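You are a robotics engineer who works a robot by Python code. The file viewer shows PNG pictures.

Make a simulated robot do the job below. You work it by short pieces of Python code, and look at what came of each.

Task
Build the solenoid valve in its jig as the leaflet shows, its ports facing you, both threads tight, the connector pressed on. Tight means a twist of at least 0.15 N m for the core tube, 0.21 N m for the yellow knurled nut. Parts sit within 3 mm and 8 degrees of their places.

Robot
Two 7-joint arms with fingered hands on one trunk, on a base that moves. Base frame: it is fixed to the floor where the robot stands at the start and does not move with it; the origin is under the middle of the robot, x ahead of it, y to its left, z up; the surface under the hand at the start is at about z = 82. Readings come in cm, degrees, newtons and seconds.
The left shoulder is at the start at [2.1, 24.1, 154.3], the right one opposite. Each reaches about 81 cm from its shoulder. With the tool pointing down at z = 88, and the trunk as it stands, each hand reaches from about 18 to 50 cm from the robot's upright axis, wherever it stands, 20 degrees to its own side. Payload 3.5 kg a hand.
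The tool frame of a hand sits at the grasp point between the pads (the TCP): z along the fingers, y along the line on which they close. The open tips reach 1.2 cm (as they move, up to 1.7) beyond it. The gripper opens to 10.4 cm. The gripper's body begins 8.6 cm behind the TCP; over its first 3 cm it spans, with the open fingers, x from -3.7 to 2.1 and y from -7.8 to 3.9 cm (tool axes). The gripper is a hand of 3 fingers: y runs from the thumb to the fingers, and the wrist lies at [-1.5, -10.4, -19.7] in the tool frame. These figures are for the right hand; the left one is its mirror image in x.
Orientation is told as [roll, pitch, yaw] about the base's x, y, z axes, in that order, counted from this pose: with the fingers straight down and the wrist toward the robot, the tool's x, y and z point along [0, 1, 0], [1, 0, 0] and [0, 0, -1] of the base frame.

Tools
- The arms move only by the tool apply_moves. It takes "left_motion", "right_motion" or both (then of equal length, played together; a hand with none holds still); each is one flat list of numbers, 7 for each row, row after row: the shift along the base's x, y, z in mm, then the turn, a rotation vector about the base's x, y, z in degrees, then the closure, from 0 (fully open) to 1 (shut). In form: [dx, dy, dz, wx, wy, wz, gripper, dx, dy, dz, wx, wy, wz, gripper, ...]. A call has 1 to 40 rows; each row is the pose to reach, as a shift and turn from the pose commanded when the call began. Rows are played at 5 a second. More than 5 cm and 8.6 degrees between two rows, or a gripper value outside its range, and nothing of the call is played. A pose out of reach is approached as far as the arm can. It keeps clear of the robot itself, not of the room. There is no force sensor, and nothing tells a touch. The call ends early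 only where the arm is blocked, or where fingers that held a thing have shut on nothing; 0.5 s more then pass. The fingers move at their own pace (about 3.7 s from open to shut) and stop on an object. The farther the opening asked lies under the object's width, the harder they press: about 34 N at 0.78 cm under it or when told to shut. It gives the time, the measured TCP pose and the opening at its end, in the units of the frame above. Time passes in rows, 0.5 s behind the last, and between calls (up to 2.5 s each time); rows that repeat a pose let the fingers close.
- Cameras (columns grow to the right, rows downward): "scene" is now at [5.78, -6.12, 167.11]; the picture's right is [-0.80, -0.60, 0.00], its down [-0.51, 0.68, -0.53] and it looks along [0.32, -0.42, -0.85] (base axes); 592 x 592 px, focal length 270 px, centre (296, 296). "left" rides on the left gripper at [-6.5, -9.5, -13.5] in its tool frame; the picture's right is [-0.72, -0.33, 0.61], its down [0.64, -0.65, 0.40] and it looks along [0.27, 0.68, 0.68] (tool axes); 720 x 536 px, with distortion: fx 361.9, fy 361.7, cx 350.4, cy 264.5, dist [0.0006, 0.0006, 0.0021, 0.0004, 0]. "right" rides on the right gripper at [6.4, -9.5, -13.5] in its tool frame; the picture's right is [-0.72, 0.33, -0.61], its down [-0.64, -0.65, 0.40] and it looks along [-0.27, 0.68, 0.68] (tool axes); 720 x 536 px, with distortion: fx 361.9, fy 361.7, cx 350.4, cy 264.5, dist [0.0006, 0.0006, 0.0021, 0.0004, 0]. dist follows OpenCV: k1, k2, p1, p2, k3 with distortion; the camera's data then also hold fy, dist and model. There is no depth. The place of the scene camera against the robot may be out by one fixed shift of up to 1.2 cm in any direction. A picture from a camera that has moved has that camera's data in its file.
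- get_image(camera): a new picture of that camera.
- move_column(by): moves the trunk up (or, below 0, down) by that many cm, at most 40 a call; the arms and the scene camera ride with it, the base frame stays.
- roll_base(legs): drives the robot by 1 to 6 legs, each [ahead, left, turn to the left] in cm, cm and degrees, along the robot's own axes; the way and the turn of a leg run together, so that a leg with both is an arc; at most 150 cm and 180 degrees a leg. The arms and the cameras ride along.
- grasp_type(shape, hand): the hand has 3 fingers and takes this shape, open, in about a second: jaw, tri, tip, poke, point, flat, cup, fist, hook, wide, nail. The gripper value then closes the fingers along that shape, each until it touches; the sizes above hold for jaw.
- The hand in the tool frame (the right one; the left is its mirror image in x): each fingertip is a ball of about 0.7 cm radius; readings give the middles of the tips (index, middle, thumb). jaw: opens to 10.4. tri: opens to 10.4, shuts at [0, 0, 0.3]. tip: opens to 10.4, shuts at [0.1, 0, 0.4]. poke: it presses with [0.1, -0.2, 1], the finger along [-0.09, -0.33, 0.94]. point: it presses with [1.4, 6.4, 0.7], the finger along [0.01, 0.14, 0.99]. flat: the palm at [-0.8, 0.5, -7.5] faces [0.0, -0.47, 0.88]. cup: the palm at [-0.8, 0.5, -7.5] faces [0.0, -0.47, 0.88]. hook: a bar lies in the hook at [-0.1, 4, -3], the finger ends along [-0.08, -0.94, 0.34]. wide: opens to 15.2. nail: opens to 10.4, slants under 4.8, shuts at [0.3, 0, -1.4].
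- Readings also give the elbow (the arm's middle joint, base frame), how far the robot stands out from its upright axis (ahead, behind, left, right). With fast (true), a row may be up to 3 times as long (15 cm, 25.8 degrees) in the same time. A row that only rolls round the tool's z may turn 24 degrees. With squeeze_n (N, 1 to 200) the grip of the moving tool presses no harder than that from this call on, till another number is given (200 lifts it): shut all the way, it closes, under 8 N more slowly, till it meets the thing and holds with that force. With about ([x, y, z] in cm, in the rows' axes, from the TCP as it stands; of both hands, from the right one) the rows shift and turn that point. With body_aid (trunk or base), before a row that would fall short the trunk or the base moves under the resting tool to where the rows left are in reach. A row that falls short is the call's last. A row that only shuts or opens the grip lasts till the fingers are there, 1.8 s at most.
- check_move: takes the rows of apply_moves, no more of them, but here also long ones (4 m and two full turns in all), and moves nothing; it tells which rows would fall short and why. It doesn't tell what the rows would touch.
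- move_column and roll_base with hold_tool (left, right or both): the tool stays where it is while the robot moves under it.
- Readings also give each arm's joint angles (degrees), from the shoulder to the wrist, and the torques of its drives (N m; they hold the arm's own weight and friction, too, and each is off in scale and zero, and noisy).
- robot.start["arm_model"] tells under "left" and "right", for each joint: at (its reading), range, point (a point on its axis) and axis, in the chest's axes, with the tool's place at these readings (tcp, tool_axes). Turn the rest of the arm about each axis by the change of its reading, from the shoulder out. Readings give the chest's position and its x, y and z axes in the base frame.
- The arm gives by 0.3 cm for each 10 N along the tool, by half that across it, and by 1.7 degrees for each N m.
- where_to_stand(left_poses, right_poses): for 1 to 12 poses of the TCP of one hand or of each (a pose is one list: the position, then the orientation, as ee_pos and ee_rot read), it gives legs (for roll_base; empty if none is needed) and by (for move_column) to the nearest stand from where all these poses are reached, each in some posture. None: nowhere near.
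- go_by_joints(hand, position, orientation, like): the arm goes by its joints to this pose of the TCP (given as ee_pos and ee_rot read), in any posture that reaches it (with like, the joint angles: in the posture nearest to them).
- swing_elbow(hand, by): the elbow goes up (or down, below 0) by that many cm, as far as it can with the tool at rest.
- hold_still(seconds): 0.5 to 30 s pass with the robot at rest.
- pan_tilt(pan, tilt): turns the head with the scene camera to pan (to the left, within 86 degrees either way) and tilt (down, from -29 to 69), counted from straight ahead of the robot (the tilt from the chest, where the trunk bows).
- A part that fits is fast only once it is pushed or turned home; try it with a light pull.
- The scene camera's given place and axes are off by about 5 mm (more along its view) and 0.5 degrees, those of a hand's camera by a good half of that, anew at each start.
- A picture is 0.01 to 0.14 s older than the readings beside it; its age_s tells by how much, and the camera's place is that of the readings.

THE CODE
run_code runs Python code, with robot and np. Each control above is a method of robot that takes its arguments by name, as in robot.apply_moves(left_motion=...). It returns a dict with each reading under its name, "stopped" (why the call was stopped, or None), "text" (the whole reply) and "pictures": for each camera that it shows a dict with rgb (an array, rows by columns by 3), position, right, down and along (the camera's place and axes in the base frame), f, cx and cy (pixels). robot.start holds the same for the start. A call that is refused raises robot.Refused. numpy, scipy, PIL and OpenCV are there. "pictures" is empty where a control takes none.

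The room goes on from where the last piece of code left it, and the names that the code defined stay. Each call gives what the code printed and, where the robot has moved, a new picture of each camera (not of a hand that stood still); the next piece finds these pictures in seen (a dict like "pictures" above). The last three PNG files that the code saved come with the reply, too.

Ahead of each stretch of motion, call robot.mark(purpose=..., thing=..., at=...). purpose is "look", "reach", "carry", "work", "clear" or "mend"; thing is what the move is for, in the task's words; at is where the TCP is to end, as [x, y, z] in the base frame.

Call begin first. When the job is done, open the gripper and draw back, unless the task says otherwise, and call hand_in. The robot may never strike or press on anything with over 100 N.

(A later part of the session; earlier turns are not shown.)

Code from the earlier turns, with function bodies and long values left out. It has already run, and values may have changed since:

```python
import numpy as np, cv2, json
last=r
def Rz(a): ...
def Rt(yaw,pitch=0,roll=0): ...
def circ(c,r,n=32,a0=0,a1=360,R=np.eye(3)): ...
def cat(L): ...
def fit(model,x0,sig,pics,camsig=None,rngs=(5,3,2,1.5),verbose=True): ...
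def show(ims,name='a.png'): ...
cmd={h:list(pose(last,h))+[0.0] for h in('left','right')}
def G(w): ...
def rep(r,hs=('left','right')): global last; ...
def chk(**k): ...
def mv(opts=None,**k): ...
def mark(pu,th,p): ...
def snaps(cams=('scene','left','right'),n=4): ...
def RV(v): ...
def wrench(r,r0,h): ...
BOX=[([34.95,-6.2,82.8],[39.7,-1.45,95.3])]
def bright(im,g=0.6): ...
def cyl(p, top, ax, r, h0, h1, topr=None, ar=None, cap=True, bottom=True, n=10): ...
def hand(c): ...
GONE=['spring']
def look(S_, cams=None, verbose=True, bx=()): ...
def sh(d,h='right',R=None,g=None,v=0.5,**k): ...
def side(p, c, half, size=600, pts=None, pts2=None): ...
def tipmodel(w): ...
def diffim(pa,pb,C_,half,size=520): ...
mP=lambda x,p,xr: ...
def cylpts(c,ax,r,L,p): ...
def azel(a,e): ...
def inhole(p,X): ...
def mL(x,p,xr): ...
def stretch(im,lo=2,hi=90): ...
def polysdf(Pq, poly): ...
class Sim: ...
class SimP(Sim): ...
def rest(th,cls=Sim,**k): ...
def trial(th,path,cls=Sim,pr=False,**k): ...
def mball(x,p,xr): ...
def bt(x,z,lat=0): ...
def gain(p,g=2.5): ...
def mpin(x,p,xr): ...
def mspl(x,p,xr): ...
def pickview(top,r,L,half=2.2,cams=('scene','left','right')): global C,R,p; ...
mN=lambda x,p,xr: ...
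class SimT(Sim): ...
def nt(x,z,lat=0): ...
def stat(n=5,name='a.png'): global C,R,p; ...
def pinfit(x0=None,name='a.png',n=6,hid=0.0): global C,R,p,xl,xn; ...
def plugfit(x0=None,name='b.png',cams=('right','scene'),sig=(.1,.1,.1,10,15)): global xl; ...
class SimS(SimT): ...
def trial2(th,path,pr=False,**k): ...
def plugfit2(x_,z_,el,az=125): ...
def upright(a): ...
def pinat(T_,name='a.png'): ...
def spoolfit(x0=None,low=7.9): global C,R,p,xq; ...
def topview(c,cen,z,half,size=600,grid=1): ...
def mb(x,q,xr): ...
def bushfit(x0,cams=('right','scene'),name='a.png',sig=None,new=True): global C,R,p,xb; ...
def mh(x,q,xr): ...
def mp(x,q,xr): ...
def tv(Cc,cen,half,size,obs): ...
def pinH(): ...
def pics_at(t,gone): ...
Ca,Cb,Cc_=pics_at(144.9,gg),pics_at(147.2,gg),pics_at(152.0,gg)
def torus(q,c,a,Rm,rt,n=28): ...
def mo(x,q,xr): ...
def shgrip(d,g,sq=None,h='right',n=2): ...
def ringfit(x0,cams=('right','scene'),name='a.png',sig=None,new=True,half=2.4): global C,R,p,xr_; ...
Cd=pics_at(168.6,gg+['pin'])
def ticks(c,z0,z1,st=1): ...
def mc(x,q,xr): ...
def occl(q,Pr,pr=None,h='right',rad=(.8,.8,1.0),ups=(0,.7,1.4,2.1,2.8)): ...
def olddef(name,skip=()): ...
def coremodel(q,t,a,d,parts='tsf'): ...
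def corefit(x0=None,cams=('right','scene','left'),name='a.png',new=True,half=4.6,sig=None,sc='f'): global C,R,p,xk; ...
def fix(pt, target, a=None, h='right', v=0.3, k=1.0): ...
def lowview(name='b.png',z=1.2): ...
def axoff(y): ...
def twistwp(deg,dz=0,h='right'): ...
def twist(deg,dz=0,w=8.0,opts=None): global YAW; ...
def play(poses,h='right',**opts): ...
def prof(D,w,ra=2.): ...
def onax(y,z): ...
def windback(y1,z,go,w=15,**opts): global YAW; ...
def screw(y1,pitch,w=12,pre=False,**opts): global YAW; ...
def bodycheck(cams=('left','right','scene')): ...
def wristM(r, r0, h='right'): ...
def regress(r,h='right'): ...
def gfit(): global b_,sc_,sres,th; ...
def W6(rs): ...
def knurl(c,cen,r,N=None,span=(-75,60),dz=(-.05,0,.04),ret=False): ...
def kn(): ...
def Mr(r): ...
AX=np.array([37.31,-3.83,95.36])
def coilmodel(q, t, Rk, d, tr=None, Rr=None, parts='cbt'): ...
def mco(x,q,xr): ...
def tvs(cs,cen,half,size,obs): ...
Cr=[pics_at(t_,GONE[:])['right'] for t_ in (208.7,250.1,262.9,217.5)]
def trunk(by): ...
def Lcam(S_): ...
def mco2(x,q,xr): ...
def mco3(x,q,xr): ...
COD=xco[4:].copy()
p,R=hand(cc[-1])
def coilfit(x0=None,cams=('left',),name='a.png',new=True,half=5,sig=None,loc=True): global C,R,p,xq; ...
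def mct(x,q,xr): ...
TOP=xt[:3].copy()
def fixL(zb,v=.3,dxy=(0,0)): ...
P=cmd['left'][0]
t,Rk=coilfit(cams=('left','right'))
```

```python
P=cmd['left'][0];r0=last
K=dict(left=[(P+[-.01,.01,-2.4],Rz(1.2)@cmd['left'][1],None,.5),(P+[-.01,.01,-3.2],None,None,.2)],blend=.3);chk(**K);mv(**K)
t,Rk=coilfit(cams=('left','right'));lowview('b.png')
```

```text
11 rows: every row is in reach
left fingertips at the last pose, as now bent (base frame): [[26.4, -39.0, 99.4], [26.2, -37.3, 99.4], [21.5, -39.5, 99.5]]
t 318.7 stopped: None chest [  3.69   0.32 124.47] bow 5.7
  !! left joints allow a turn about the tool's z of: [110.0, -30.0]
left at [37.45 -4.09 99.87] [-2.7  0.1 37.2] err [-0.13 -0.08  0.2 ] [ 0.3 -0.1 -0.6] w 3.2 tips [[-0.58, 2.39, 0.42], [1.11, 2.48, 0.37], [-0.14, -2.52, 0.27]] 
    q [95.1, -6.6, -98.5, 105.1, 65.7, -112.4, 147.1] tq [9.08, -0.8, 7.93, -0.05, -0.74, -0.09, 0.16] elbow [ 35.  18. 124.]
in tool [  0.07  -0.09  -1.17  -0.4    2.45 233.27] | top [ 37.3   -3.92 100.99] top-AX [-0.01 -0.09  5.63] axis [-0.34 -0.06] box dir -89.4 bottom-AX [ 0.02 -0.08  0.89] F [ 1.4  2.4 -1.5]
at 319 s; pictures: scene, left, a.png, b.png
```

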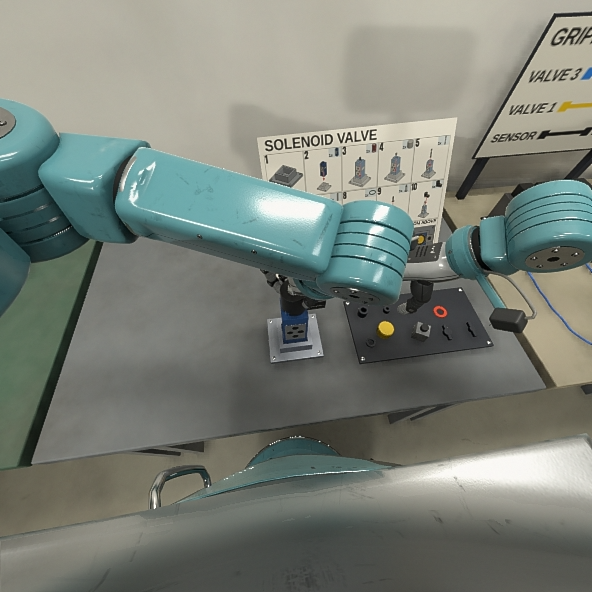

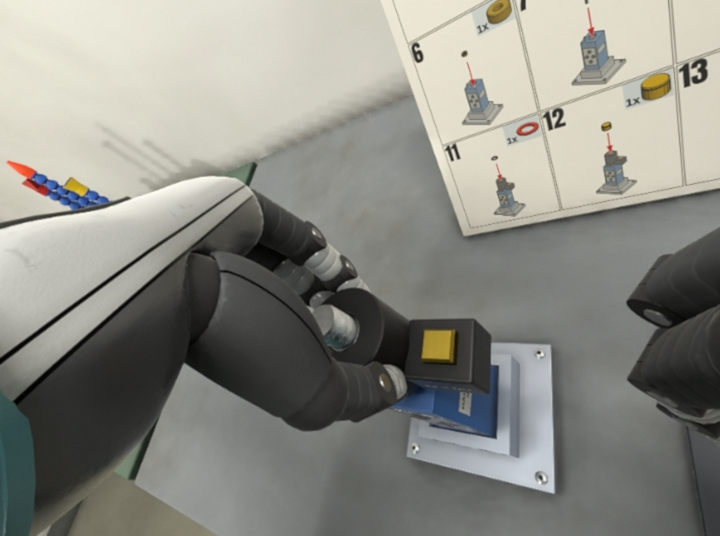

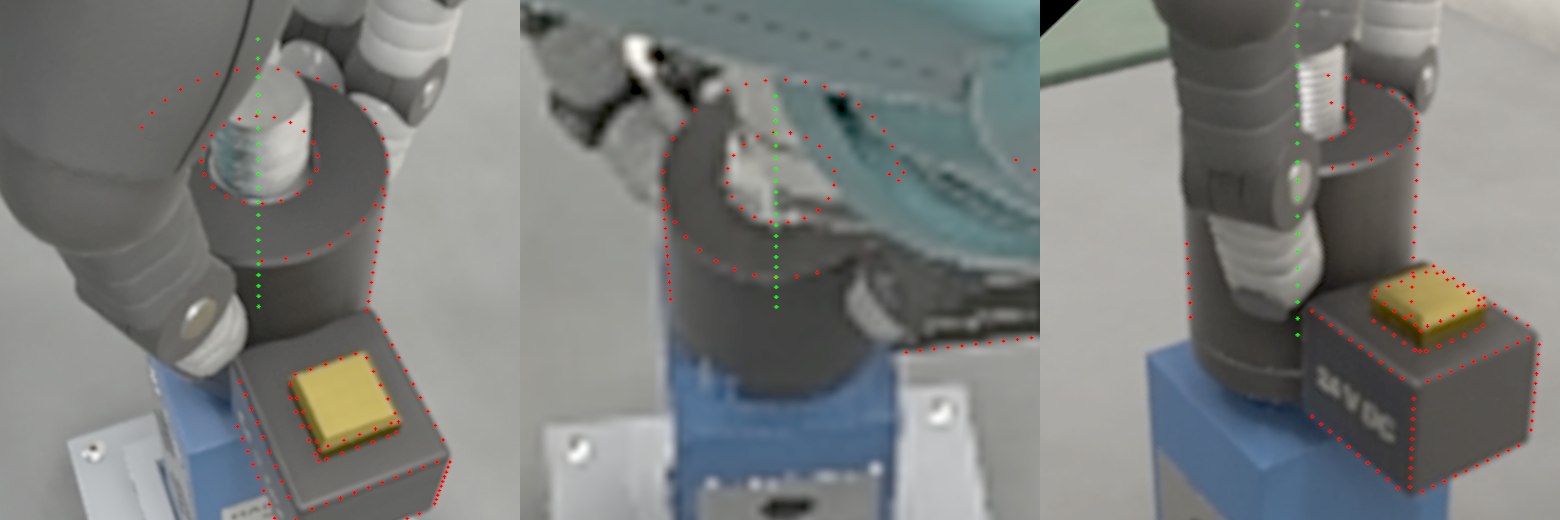

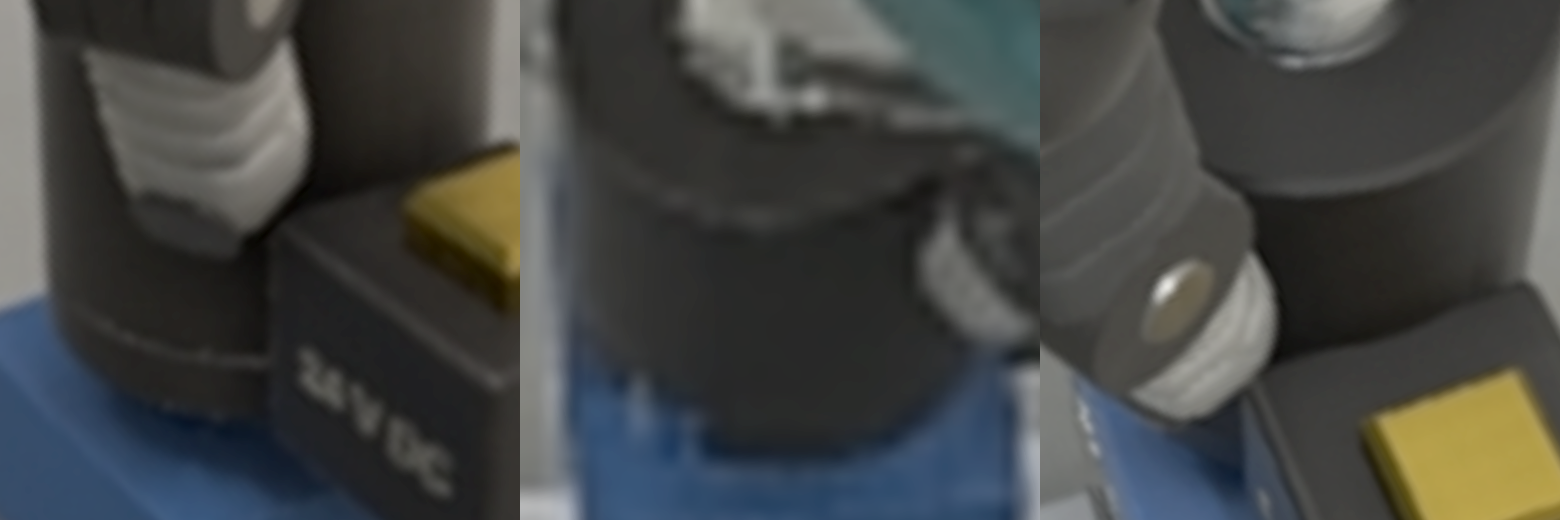

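```python
r0=last
sh((.02,.06,-.33),h='left',R=Rz(-1.0)@cmd['left'][1],v=.15)
t,Rk=coilfit(cams=('left','right'))
```

```text
t 320.0 stopped: None chest [  3.65   0.31 124.48] bow 5.6
  !! left joints allow a turn about the tool's z of: [110.0, -30.0]
left at [37.48 -4.11 99.78] [-3.2  0.3 36.3] err [-0.11 -0.16  0.44] [-0.2 -0.2 -0.5] w 3.21 tips [[-0.58, 2.39, 0.42], [1.11, 2.48, 0.37], [-0.14, -2.52, 0.27]] 
    q [95.0, -5.9, -98.7, 106.1, 64.8, -111.6, 146.6] tq [8.16, 0.31, 5.83, -0.51, -0.51, 0.09, 0.03] elbow [ 35.  19. 124.]
in tool [  0.07  -0.07  -1.18  -0.04   2.85 233.87] | top [ 37.35  -3.88 100.88] top-AX [ 0.04 -0.05  5.52] axis [0.05 0.35] box dir -89.8 bottom-AX [ 0.04 -0.08  0.78] F [-1.7 -1.1  6.6]
at 320 s; pictures: scene, a.png
```

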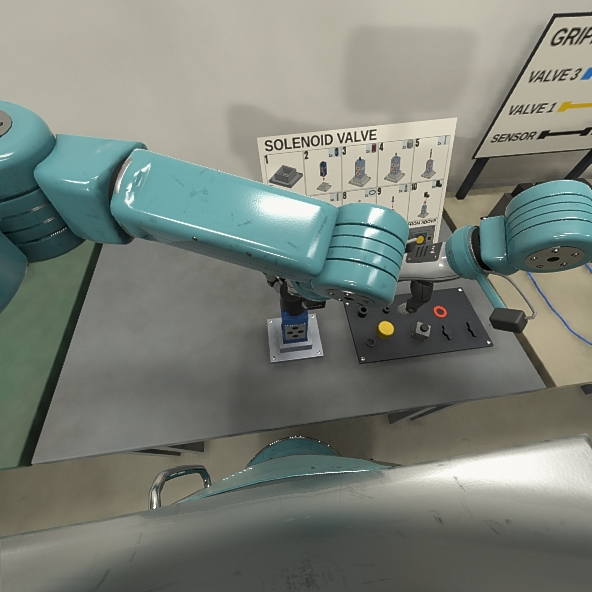

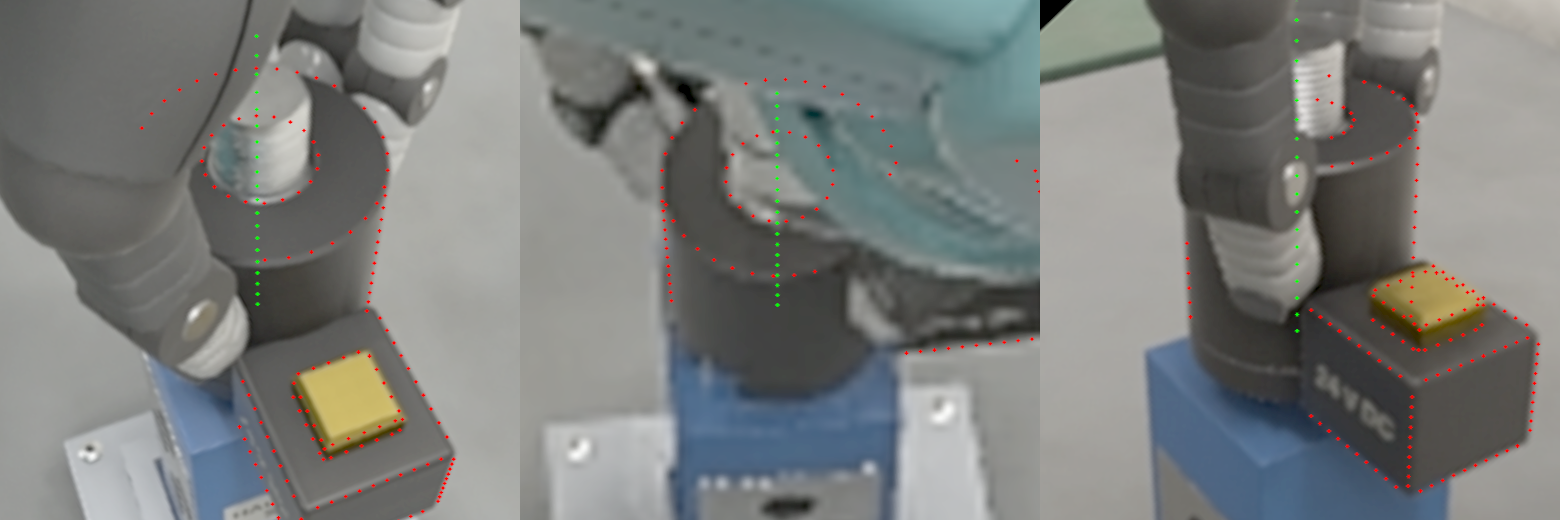

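```python
OBS2=np.array([34,10.8,100.5])
mark('clear','coil',OBS2)
shgrip((0,0,.15),G(6.3),h='left',n=1)
P=cmd['left'][0]
K=dict(left=[(P+[0,0,5.5],None,None,1.8),((36,4,105),Rt(-15),None),(OBS2,Rt(-55),None)]);chk(**K);mv(**K)
print(BOX)
C=look(snaps(n=6));x=bodycheck()
xcl,_=fit(mco,[*(AX+[0,0,5.5]),-90,*COD],[.2,.2,.2,3,.05,.1,.05,.05,.1,.05,.05,.1],[C['right'],C['scene']],rngs=(3,2,1.5,1));print(xcl[:3]-AX)
show([bright(side(C[k],AX+[0,0,3.2],4.5,520),.55) for k in ('left','scene','right')],'a.png');lowview('b.png',.8)
```

```text
t 321.5 stopped: None chest [  3.68   0.29 124.47] bow 5.7
  !! left joints allow a turn about the tool's z of: [110.0, -30.0]
left at [37.53 -4.08 99.63] [-2.9  0.4 36.2] err [-0.06 -0.13  0.14] [-0.   0.  -0.6] w 6.11 tips [[-0.59, 3.82, 0.44], [1.13, 3.91, 0.31], [-0.02, -3.99, 0.29]] 
    q [94.9, -5.9, -98.7, 106.0, 64.8, -111.5, 146.6] tq [8.73, 0.23, 6.75, 0.16, -0.32, -0.33, 0.06] elbow [ 35.  19. 123.]
18 rows: every row is in reach
left fingertips at the last pose, as now bent (base frame): [[26.7, -27.8, 100.2], [28.4, -27.5, 100.3], [25.8, -20.0, 100.3]]
t 325.4 stopped: None chest [  3.68   0.3  124.46] bow 5.7
  !! left joints allow a turn about the tool's z of: [220.0, 0.0]
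left at [ 33.87  10.81 100.69] [  0.2  -0.1 -55.3] err [-0.13  0.01  0.19] [ 0.  -0.2 -0.3] w 6.11 tips [[-0.64, 3.82, 0.34], [1.13, 3.91, 0.31], [-0.02, -3.99, 0.29]] 
    q [107.5, 53.7, -112.8, 142.6, 57.2, -47.2, 45.8] tq [7.1, -0.58, 5.91, 0.33, -0.14, 0.36, 0.06] elbow [ 25.  47. 127.]
[([34.95, -6.2, 82.8], [39.7, -1.45, 95.3])]
  cam 0 [ 0.   -0.03  0.    0.02  0.    0.02] inl 371/457 rms 0.24
  cam 0 [ 0.1  -0.01 -0.07 -0.05  0.    0.06] inl 388/486 rms 0.25
  cam 0 [ 0.09  0.01 -0.06 -0.04 -0.04  0.  ] inl 272/405 rms 0.22
body [37.31 -3.84 95.35  0.11 -0.04 -1.4 ] change [-0.   -0.01 -0.    0.11 -0.04 -0.3 ]
x [37.335, -3.876, 100.859, -89.986, 2.17, 4.695, 2.729, 5.145, 2.246, 3.74, 1.383, 0.577] sd [0.015, 0.016, 0.017, 0.323, 0.01, 0.029, 0.024, 0.022, 0.023, 0.029, 0.035, 0.034]
  cam 0 [ 0. -0.  0.  0. -0. -0.] inl 129/184 rms 0.30
  cam 1 [-0.  0. -0.  0.  0.  0.] inl 146/157 rms 0.25
[ 0.02 -0.05  5.5 ]
at 325 s; pictures: scene, left, a.png, b.png
```

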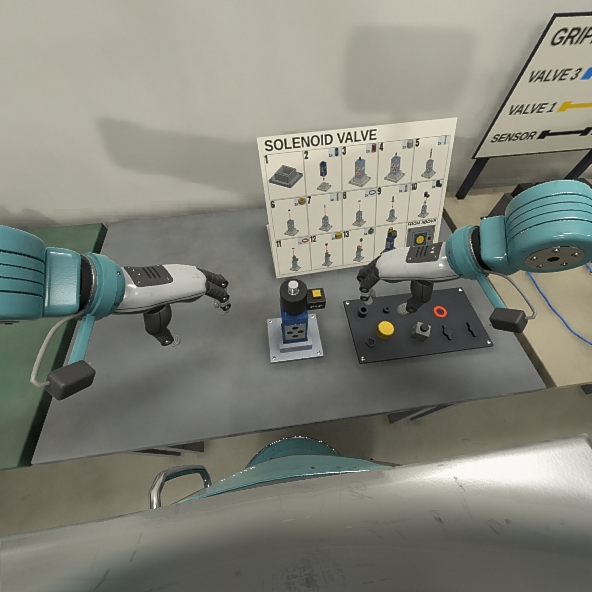

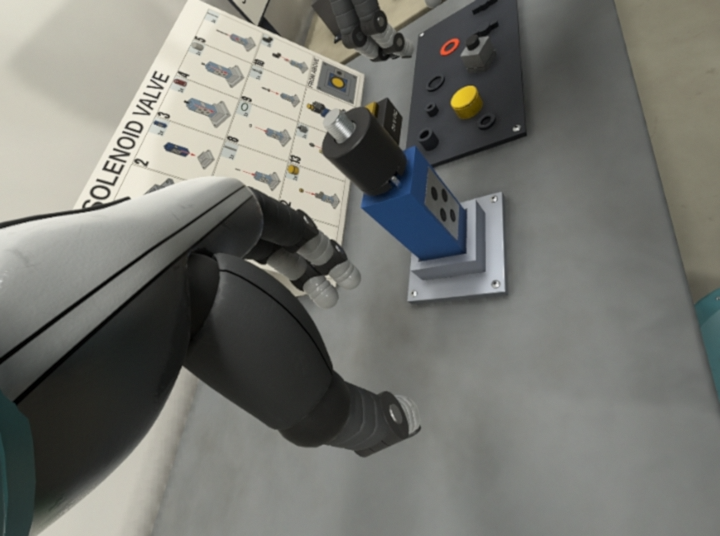

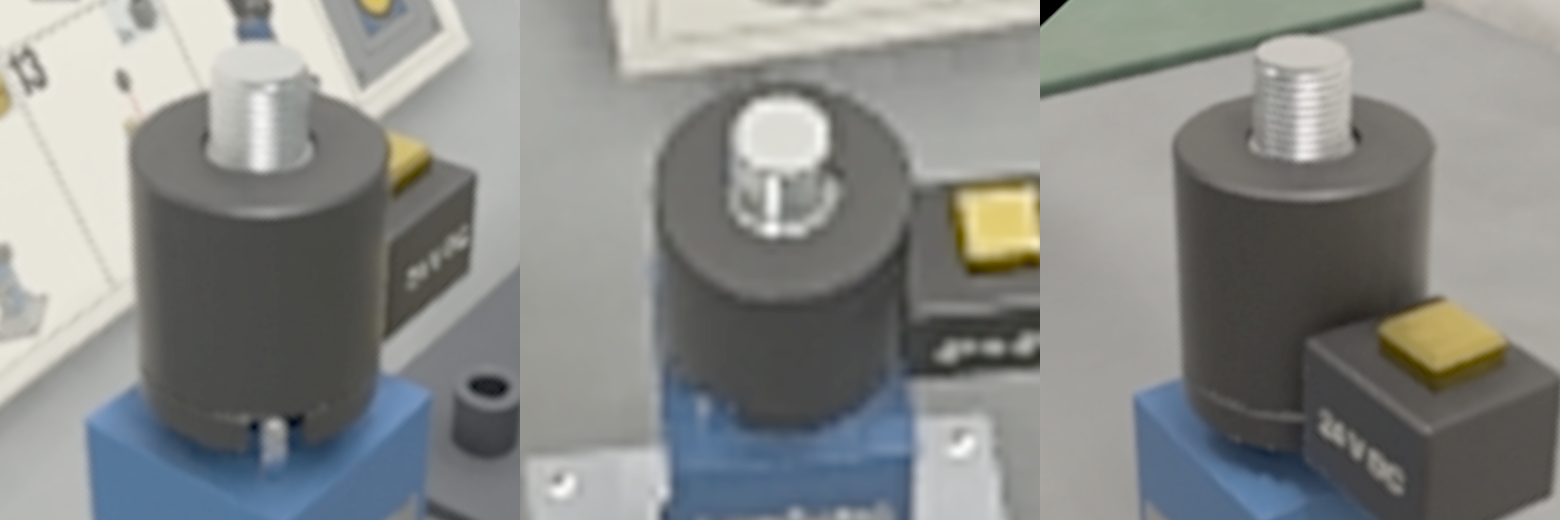

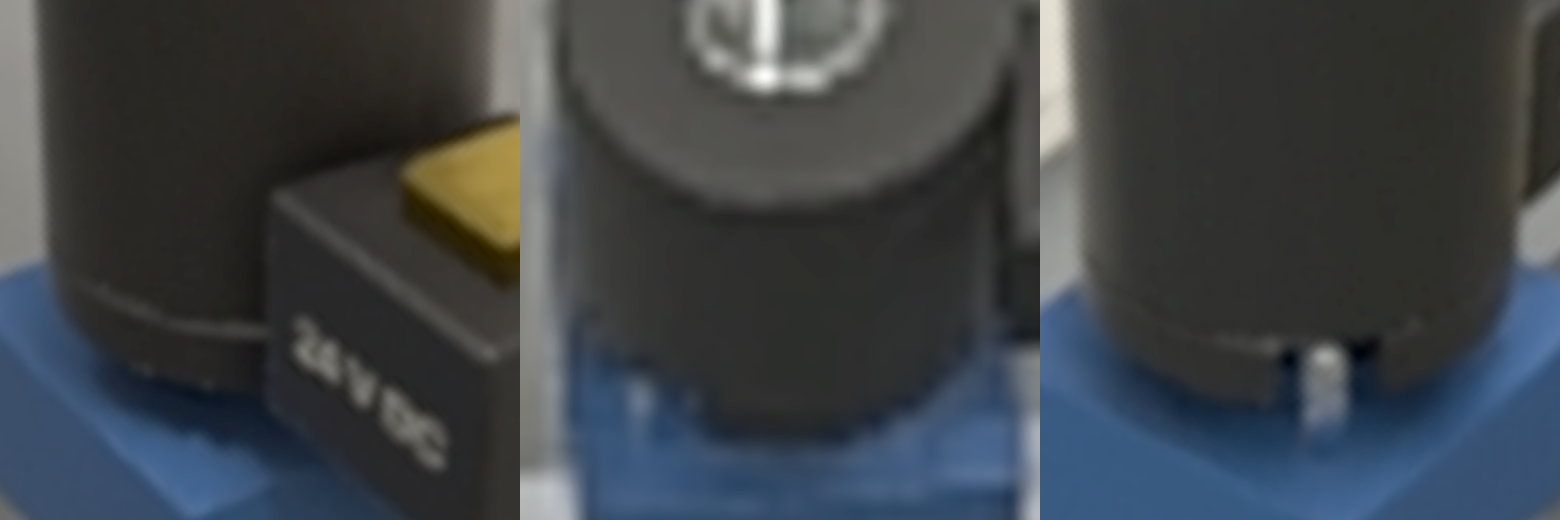

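```python
BOX.append(([35.6,-5.55,96.0],[39.05,-2.1,100.85]));BOX.append(([35.95,-9.0,96.1],[38.7,-5.5,98.4]))
CT_=xcl.copy()
Cf=pics_at(202.0,GONE[:]);Ci=pics_at(184.5,GONE[:])
def wmodel(q,t,a,ro,ri,h):
    Rr=upright(np.array(a)+1e-7).T
    return cat([circ(t,ro,36,R=Rr),circ(t,ri,24,R=Rr),cyl(q,t,a,ro,0,h,cap=False,n=1)])
def mwa(x,q,xr): return wmodel(q,x[:3],np.array([0,0,1.]),*x[3:])
cw=[Ca['right'],Cf['right'],Cr[2],C['left']]
xw,cw=fit(mwa,[38.71,-37.3,82.8,1.4,.8,.2],[.2,.2,.2,.05,.05,.1],cw,rngs=(2.5,2,1.5,1))
show([bright(side(c_,xw[:3],2,520,mwa(xw,c_,xw)[0]),.7) for c_ in cw[:3]],'a.png')
NU=np.array([35.76,-23.15,84.6])
def mnu(x,q,xr): return cyl(q,x[:3],[0,0,1],x[3],0,x[4])
cn=[Ca['right'],Cf['right'],Cd['right'],Cr[2],C['left'],C['right']]
xnu,_=fit(mnu,[*NU,1.61,2.0],[.2,.2,.2,.05,.2],cn,rngs=(2.5,2,1.5,1))
show([bright(side(c_,xnu[:3]-[0,0,1],2.6,520,mnu(xnu,c_,xnu)[0]),.8) for c_ in (cn[0],cn[2],cn[3])],'b.png')
KN=np.array([34.2,-30.33,85.94])
show([bright(side(c_,KN-[0,0,1.6],3,390),.6) for c_ in (Ca['right'],Cf['right'],Ci['right'],Cb['right'])],'c.png')
```

```text
x [38.798, -37.234, 82.803, 1.398, 0.829, 0.024] sd [0.006, 0.005, 0.011, 0.004, 0.006, 0.024]
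  cam 0 [ 0.  0.  0.  0. -0.  0.] inl 19/74 rms 0.40
  cam 1 [-0. -0. -0. -0.  0. -0.] inl 72/74 rms 0.23
  cam 2 [ 0.  0. -0.  0. -0.  0.] inl 74/74 rms 0.15
  cam 3 [-0. -0. -0. -0.  0. -0.] inl 74/74 rms 0.21
x [35.766, -23.149, 84.591, 1.606, 1.959] sd [0.005, 0.005, 0.011, 0.004, 0.018]
  cam 0 [-0.  0.  0.  0.  0.  0.] inl 51/52 rms 0.29
  cam 1 [ 0. -0. -0. -0. -0. -0.] inl 47/52 rms 0.26
  cam 2 [ 0. -0.  0.  0. -0. -0.] inl 44/52 rms 0.27
  cam 3 [-0.  0. -0.  0.  0. -0.] inl 52/52 rms 0.24
  cam 4 [-0.  0. -0.  0.  0. -0.] inl 49/52 rms 0.26
  cam 5 [-0. -0. -0. -0.  0. -0.] inl 42/52 rms 0.25
at 325 s; pictures: a.png, b.png, c.png
```

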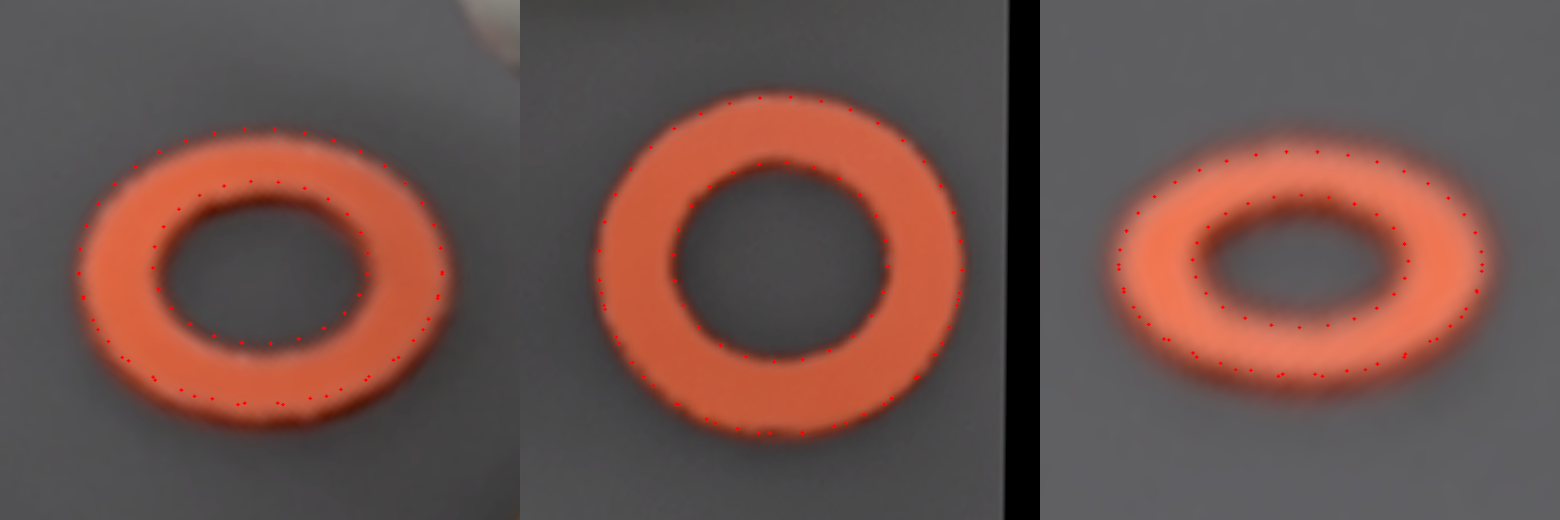

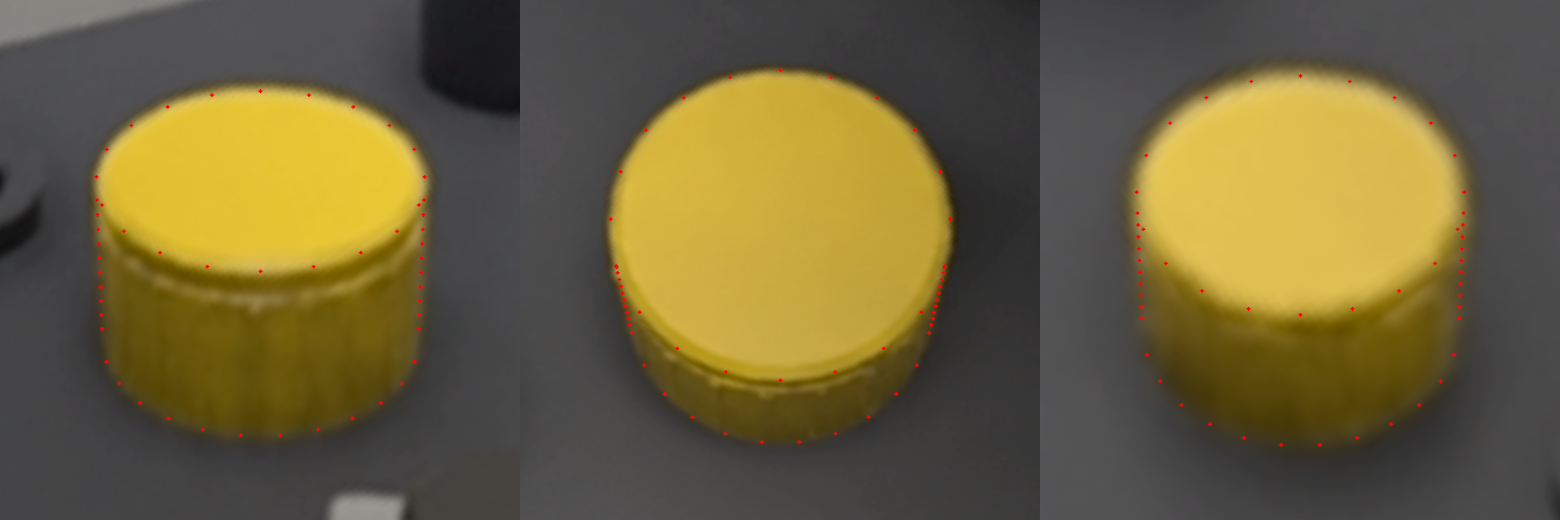

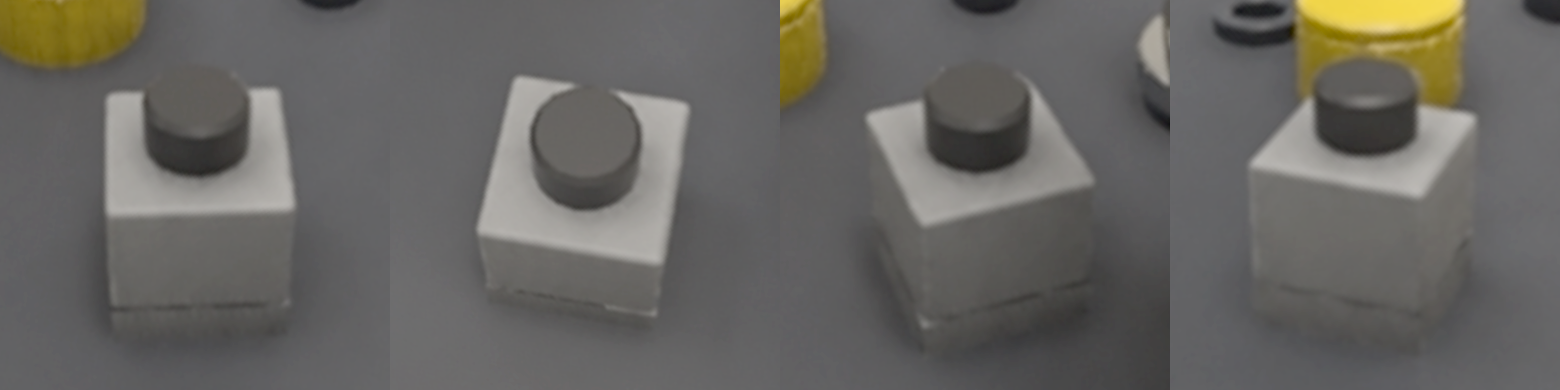

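```python
WA=np.array([38.80,-37.23,82.77])
T=WA-Rt(75)@[.25,-.1,0]+[.03,.08,0];T[2]=82.35
mark('reach','red washer',T-[0,0,.5])
K=dict(right=[(T+[0,0,6],Rt(75),G(7))]);chk(**K);mv(**K)
rep(robot.grasp_type(shape='nail',hand='right'),['right']);cmd['right'][2]=0
K=dict(right=[(T+[0,0,2],None,G(3.8)),(T,None,None,.7)]);chk(**K);mv(**K);r0=last
pickview(WA,1.41,.18,half=3.5)
```

```text
8 rows: every row is in reach
right fingertips at the last pose, as now bent (base frame): [[13.1, -67.3, 88.1], [14.4, -68.3, 88.1], [10.4, -72.1, 88.3]]
t 327.4 stopped: None chest [  3.69   0.29 124.45] bow 5.7
  !! right joints allow a turn about the tool's z of: [30.0, -140.0]
right at [ 39.13 -37.16  88.56] [ 0.5  0.  74.3] err [ 0.03 -0.05  0.21] [ 0.1  0.5 -0.7] w 6.67 tips [[0.91, 4.23, 0.41], [-0.85, 4.23, 0.4], [-0.03, -4.31, 0.2]] 
    q [92.9, 78.6, -117.7, 96.1, 129.5, -46.2, -82.5] tq [7.68, -0.51, 5.36, 0.42, 0.34, 0.04, -0.08] elbow [ 14. -53. 122.]
t 328.3 stopped: None chest [  3.69   0.29 124.45] bow 5.7
right at [ 39.14 -37.17  88.57] [ 0.4  0.1 74.3] err [ 0.04 -0.05  0.22] [ 0.   0.4 -0.7] w 9.94 tips [[0.05, 5.75, 0.13], [-0.88, -0.39, -4.63], [-0.09, -5.97, 0.25]] 
    q [93.0, 78.6, -117.8, 96.3, 129.3, -46.1, -82.2] tq [7.23, -0.1, 5.26, 0.54, 0.39, 0.07, -0.09] elbow [ 14. -53. 122.]
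17 rows: every row is in reach
right fingertips at the last pose, as now bent (base frame): [[15.7, -65.4, 82.3], [12.5, -70.7, 87.1], [8.3, -74.4, 82.3]]
t 332.1 stopped: None chest [  3.69   0.29 124.45] bow 5.7
  !! right joints allow a turn about the tool's z of: [30.0, -130.0]
right at [ 39.06 -37.21  82.43] [ 0.4  0.1 74.3] err [-0.03 -0.1   0.08] [ 0.   0.4 -0.7] w 3.73 tips [[0.25, 2.61, -1.35], [-0.92, -0.38, -4.71], [0.06, -2.69, -1.48]] 
    q [81.4, 72.6, -116.0, 88.4, 136.9, -39.9, -92.9] tq [7.82, 1.62, 4.64, 0.58, 0.28, 0.09, -0.05] elbow [ 17. -52. 120.]
hand [ 39.06 -37.31  82.42] [ 0.43  0.06 74.23] top in tool [ 0.27  0.01 -0.35]
at 332 s; pictures: scene, right, a.png
```

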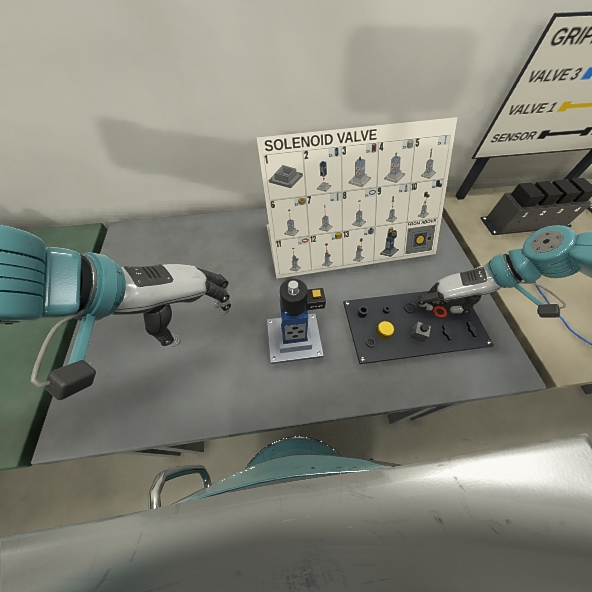

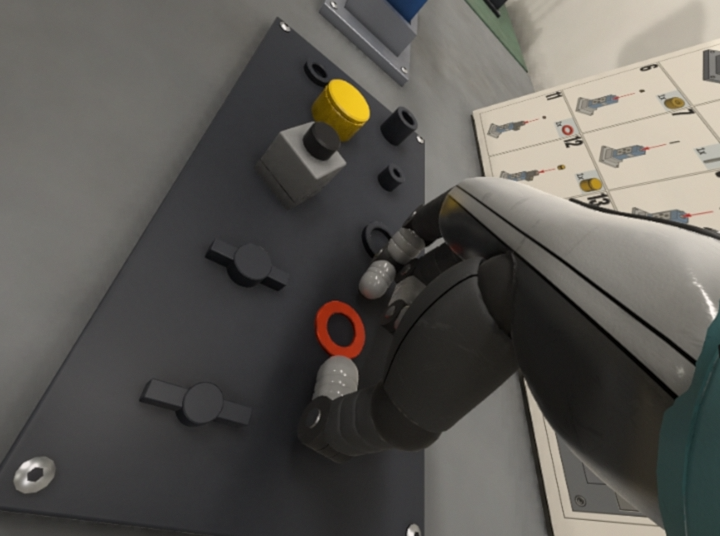

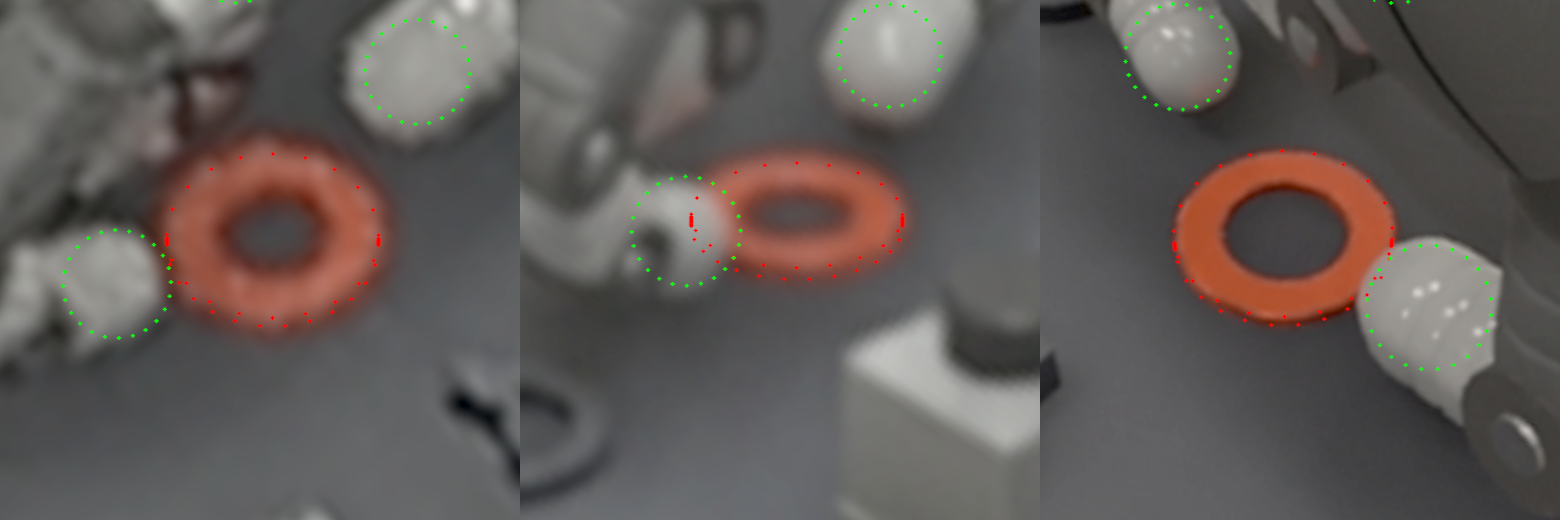

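```python
sh((-.08,.06,-.56),v=.3);print(wrench(last,r0,'right'))
pickview(WA,1.41,.18,half=3.5)
```

```text
t 333.4 stopped: None chest [  3.67   0.31 124.46] bow 5.7
  !! right joints allow a turn about the tool's z of: [30.0, -130.0]
right at [ 39.1  -37.25  82.11] [ 0.3  0.1 74.8] err [ 0.08 -0.19  0.32] [-0.   0.3 -0.2] w 3.8 tips [[0.05, 2.64, -1.4], [-0.92, -0.38, -4.71], [0.06, -2.69, -1.48]] 
    q [80.5, 72.2, -115.7, 88.0, 137.3, -39.7, -94.0] tq [6.17, 1.92, 3.76, -0.64, -0.07, 0.11, -0.19] elbow [ 16. -52. 120.]
[0.3 1.8 2.7]
hand [ 38.92 -37.33  82.02] [ 0.24  0.11 74.69] top in tool [ 0.15  0.07 -0.75]
at 333 s; pictures: scene, right, a.png
```

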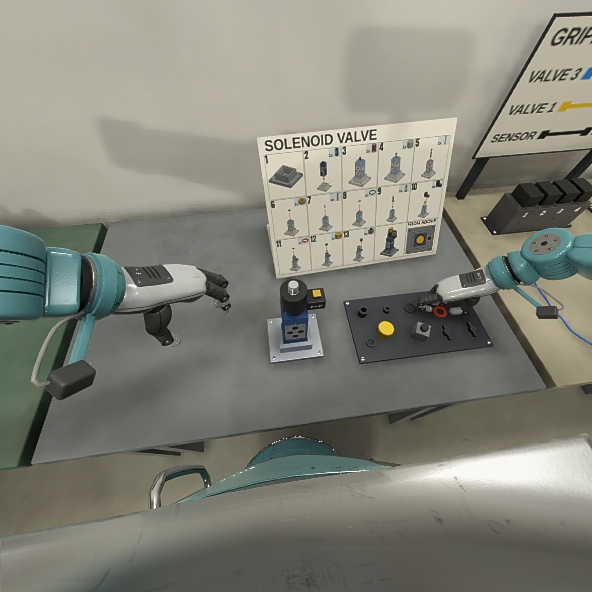

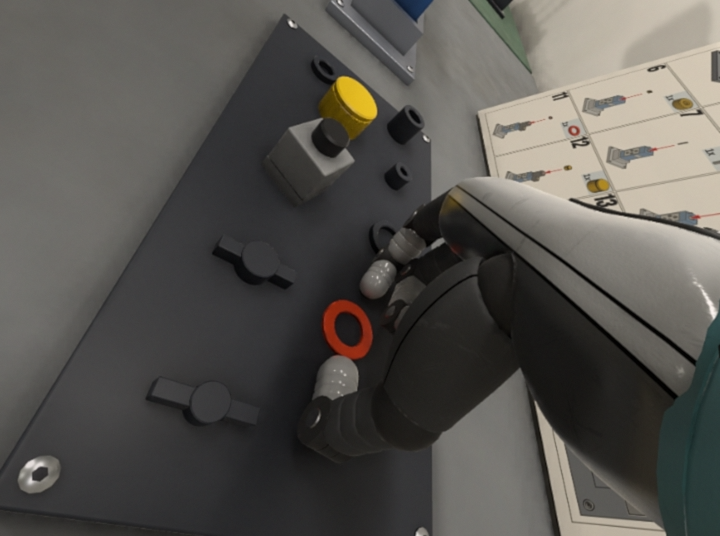

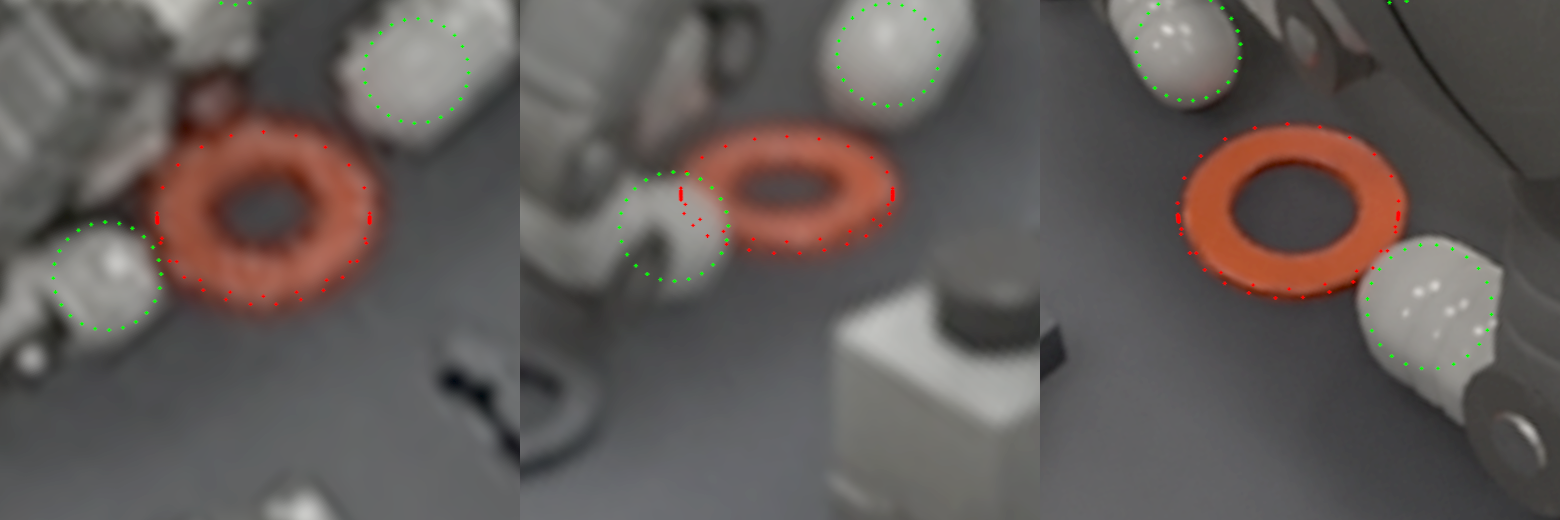

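```python
shgrip((.04,0,-.06),1.,5,n=1);GONE.append('washer');print(wrench(last,r0,'right'))
def washfit(x0=None,cams=('right','scene','left'),name='a.png',sig=None,new=True,half=2.6):
    global C,p,R,xwa
    if new: C=look(snaps(n=6),verbose=False);p,R=hand(C['right'])
    def geo(x): a=R@RV([x[3],x[4],0])@[0,0,-1.];return p+R@x[:3],a
    def wm(q,t,a):
        Rr=upright(a+1e-7).T;return cat([circ(t,1.41,40,R=Rr),circ(t,.82,28,R=Rr)])
    def m(x,q,xr):
        P,T=wm(q,*geo(x));Pr=wm(q,*geo(xr))[0];ok=np.ones(len(P),bool);d=Pr-q['position'];D=np.linalg.norm(d,axis=1);d/=D[:,None]
        for b,rr in zip((p+np.array(last['right_fingertips'])@R.T)[[0,2]],(.72,.92)): ok&=np.linalg.norm(np.cross(b-q['position'],d),axis=1)>rr
        for z in np.arange(.3,1.5,.2):
            B=TOP-[0,0,z]-q['position']
            if TOP[2]-z>geo(xr)[0][2]-.3: ok&=~((np.linalg.norm(np.cross(B,d),axis=1)<.8)&(d@B<D))
        return P[ok],T[ok]
    xwa,_=fit(m,xwa if x0 is None else x0,sig or [.25,.25,.2,8,12],[C[k] for k in cams],rngs=(5,3,2,1.5,1),verbose=False)
    t,a=geo(xwa);print('in tool',xwa,'centre',t,'axis',np.degrees(a[:2]),'-TOP',t-TOP,'F',wrench(last,r0,'right'))
    show([bright(side(C[k],t,half,520,m(xwa,C[k],xwa)[0],circ(TOP,.74,16)[0]),.7) for k in ('right','scene','left')],name);return t,a
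t,a=washfit([.2,-.05,-.8,0,0])
```

```text
t 335.4 stopped: None chest [  3.66   0.32 124.46] bow 5.7
  !! right joints allow a turn about the tool's z of: [30.0, -130.0]
right at [ 39.14 -37.21  82.14] [ 0.2  0.2 74.8] err [ 0.08 -0.15  0.41] [-0.1  0.2 -0.2] w 2.13 tips [[0.2, 1.75, -1.45], [-0.94, -0.42, -5.26], [0.19, -1.97, -1.4]] 
    q [80.5, 72.2, -115.7, 88.1, 137.1, -39.6, -93.8] tq [6.44, 1.9, 3.27, -0.08, -0.04, 0.19, -0.09] elbow [ 16. -52. 120.]
[0.1 0.8 3.5]
in tool [ 0.31  0.03 -0.67  0.38 -1.32] centre [ 38.67 -37.19  82.74] axis [-0.96  0.81] -TOP [  1.37 -33.34 -19.65] F [0.1 0.8 3.5]
at 335 s; pictures: scene, right, a.png
```

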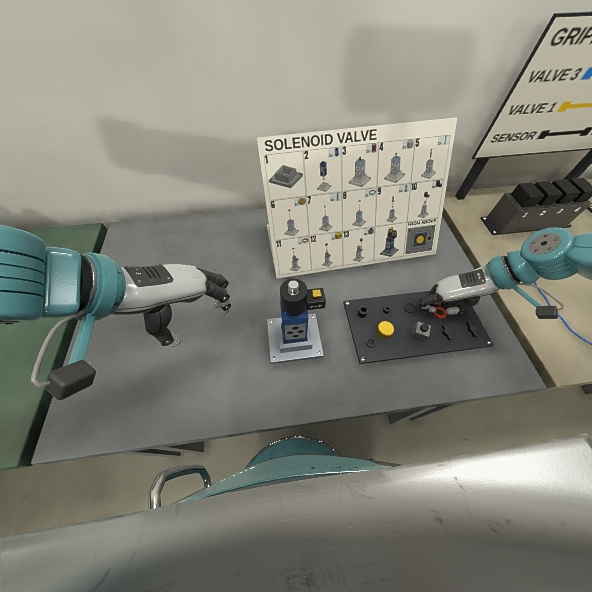

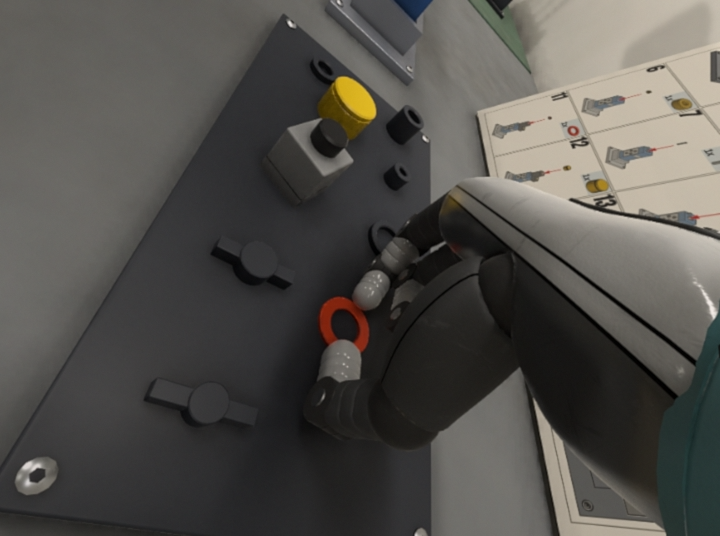

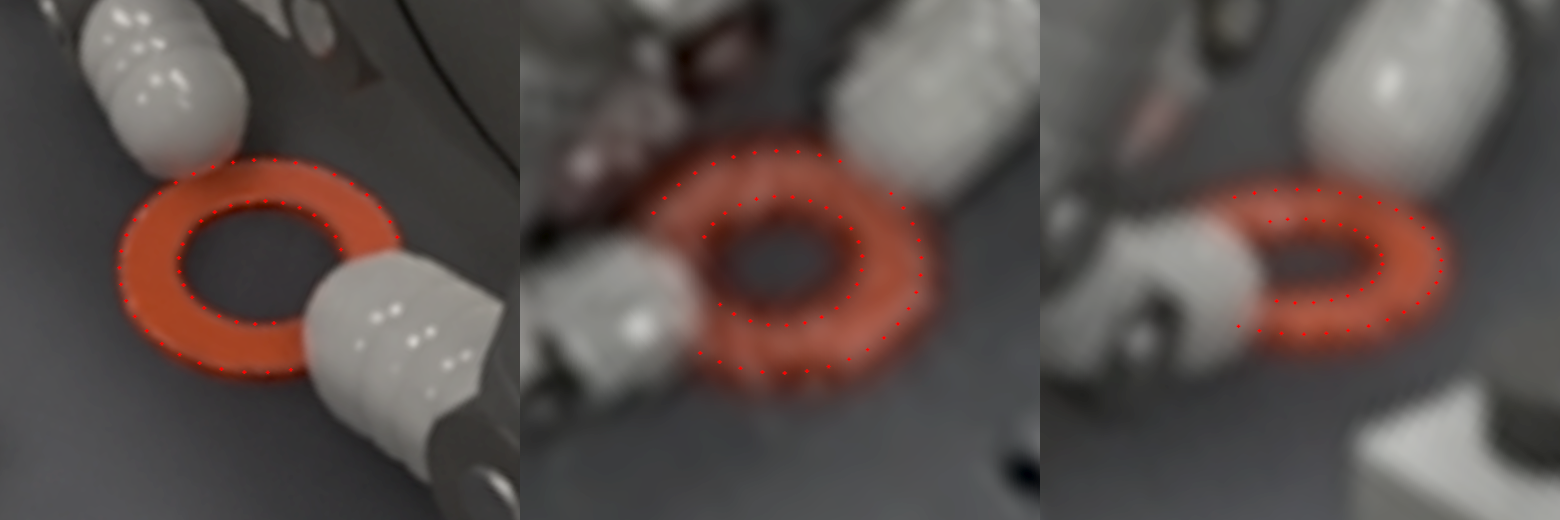

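```python
mark('carry','red washer',AX+[0,0,5])
sh((0,0,1.3),v=.6)
t,a=washfit()
```

```text
t 336.8 stopped: None chest [  3.69   0.29 124.45] bow 5.7
  !! right joints allow a turn about the tool's z of: [30.0, -130.0]
right at [ 38.96 -37.06  83.19] [ 0.2  0.4 74.6] err [-0.09 -0.    0.16] [-0.3  0.3 -0.4] w 2.06 tips [[0.16, 1.77, -1.3], [-0.91, -0.31, -5.76], [0.26, -1.92, -1.45]] 
    q [82.2, 73.5, -115.6, 89.7, 135.1, -40.5, -91.5] tq [7.91, 2.0, 4.83, 0.61, 0.36, -0.09, -0.11] elbow [ 16. -52. 120.]
in tool [ 0.33  0.06 -0.69  2.83 -1.51] centre [ 38.64 -37.16  83.76] axis [-0.42  3.3 ] -TOP [  1.34 -33.32 -18.62] F [ 0.6  0.4 -1.5]
at 337 s; pictures: scene, right, a.png
```

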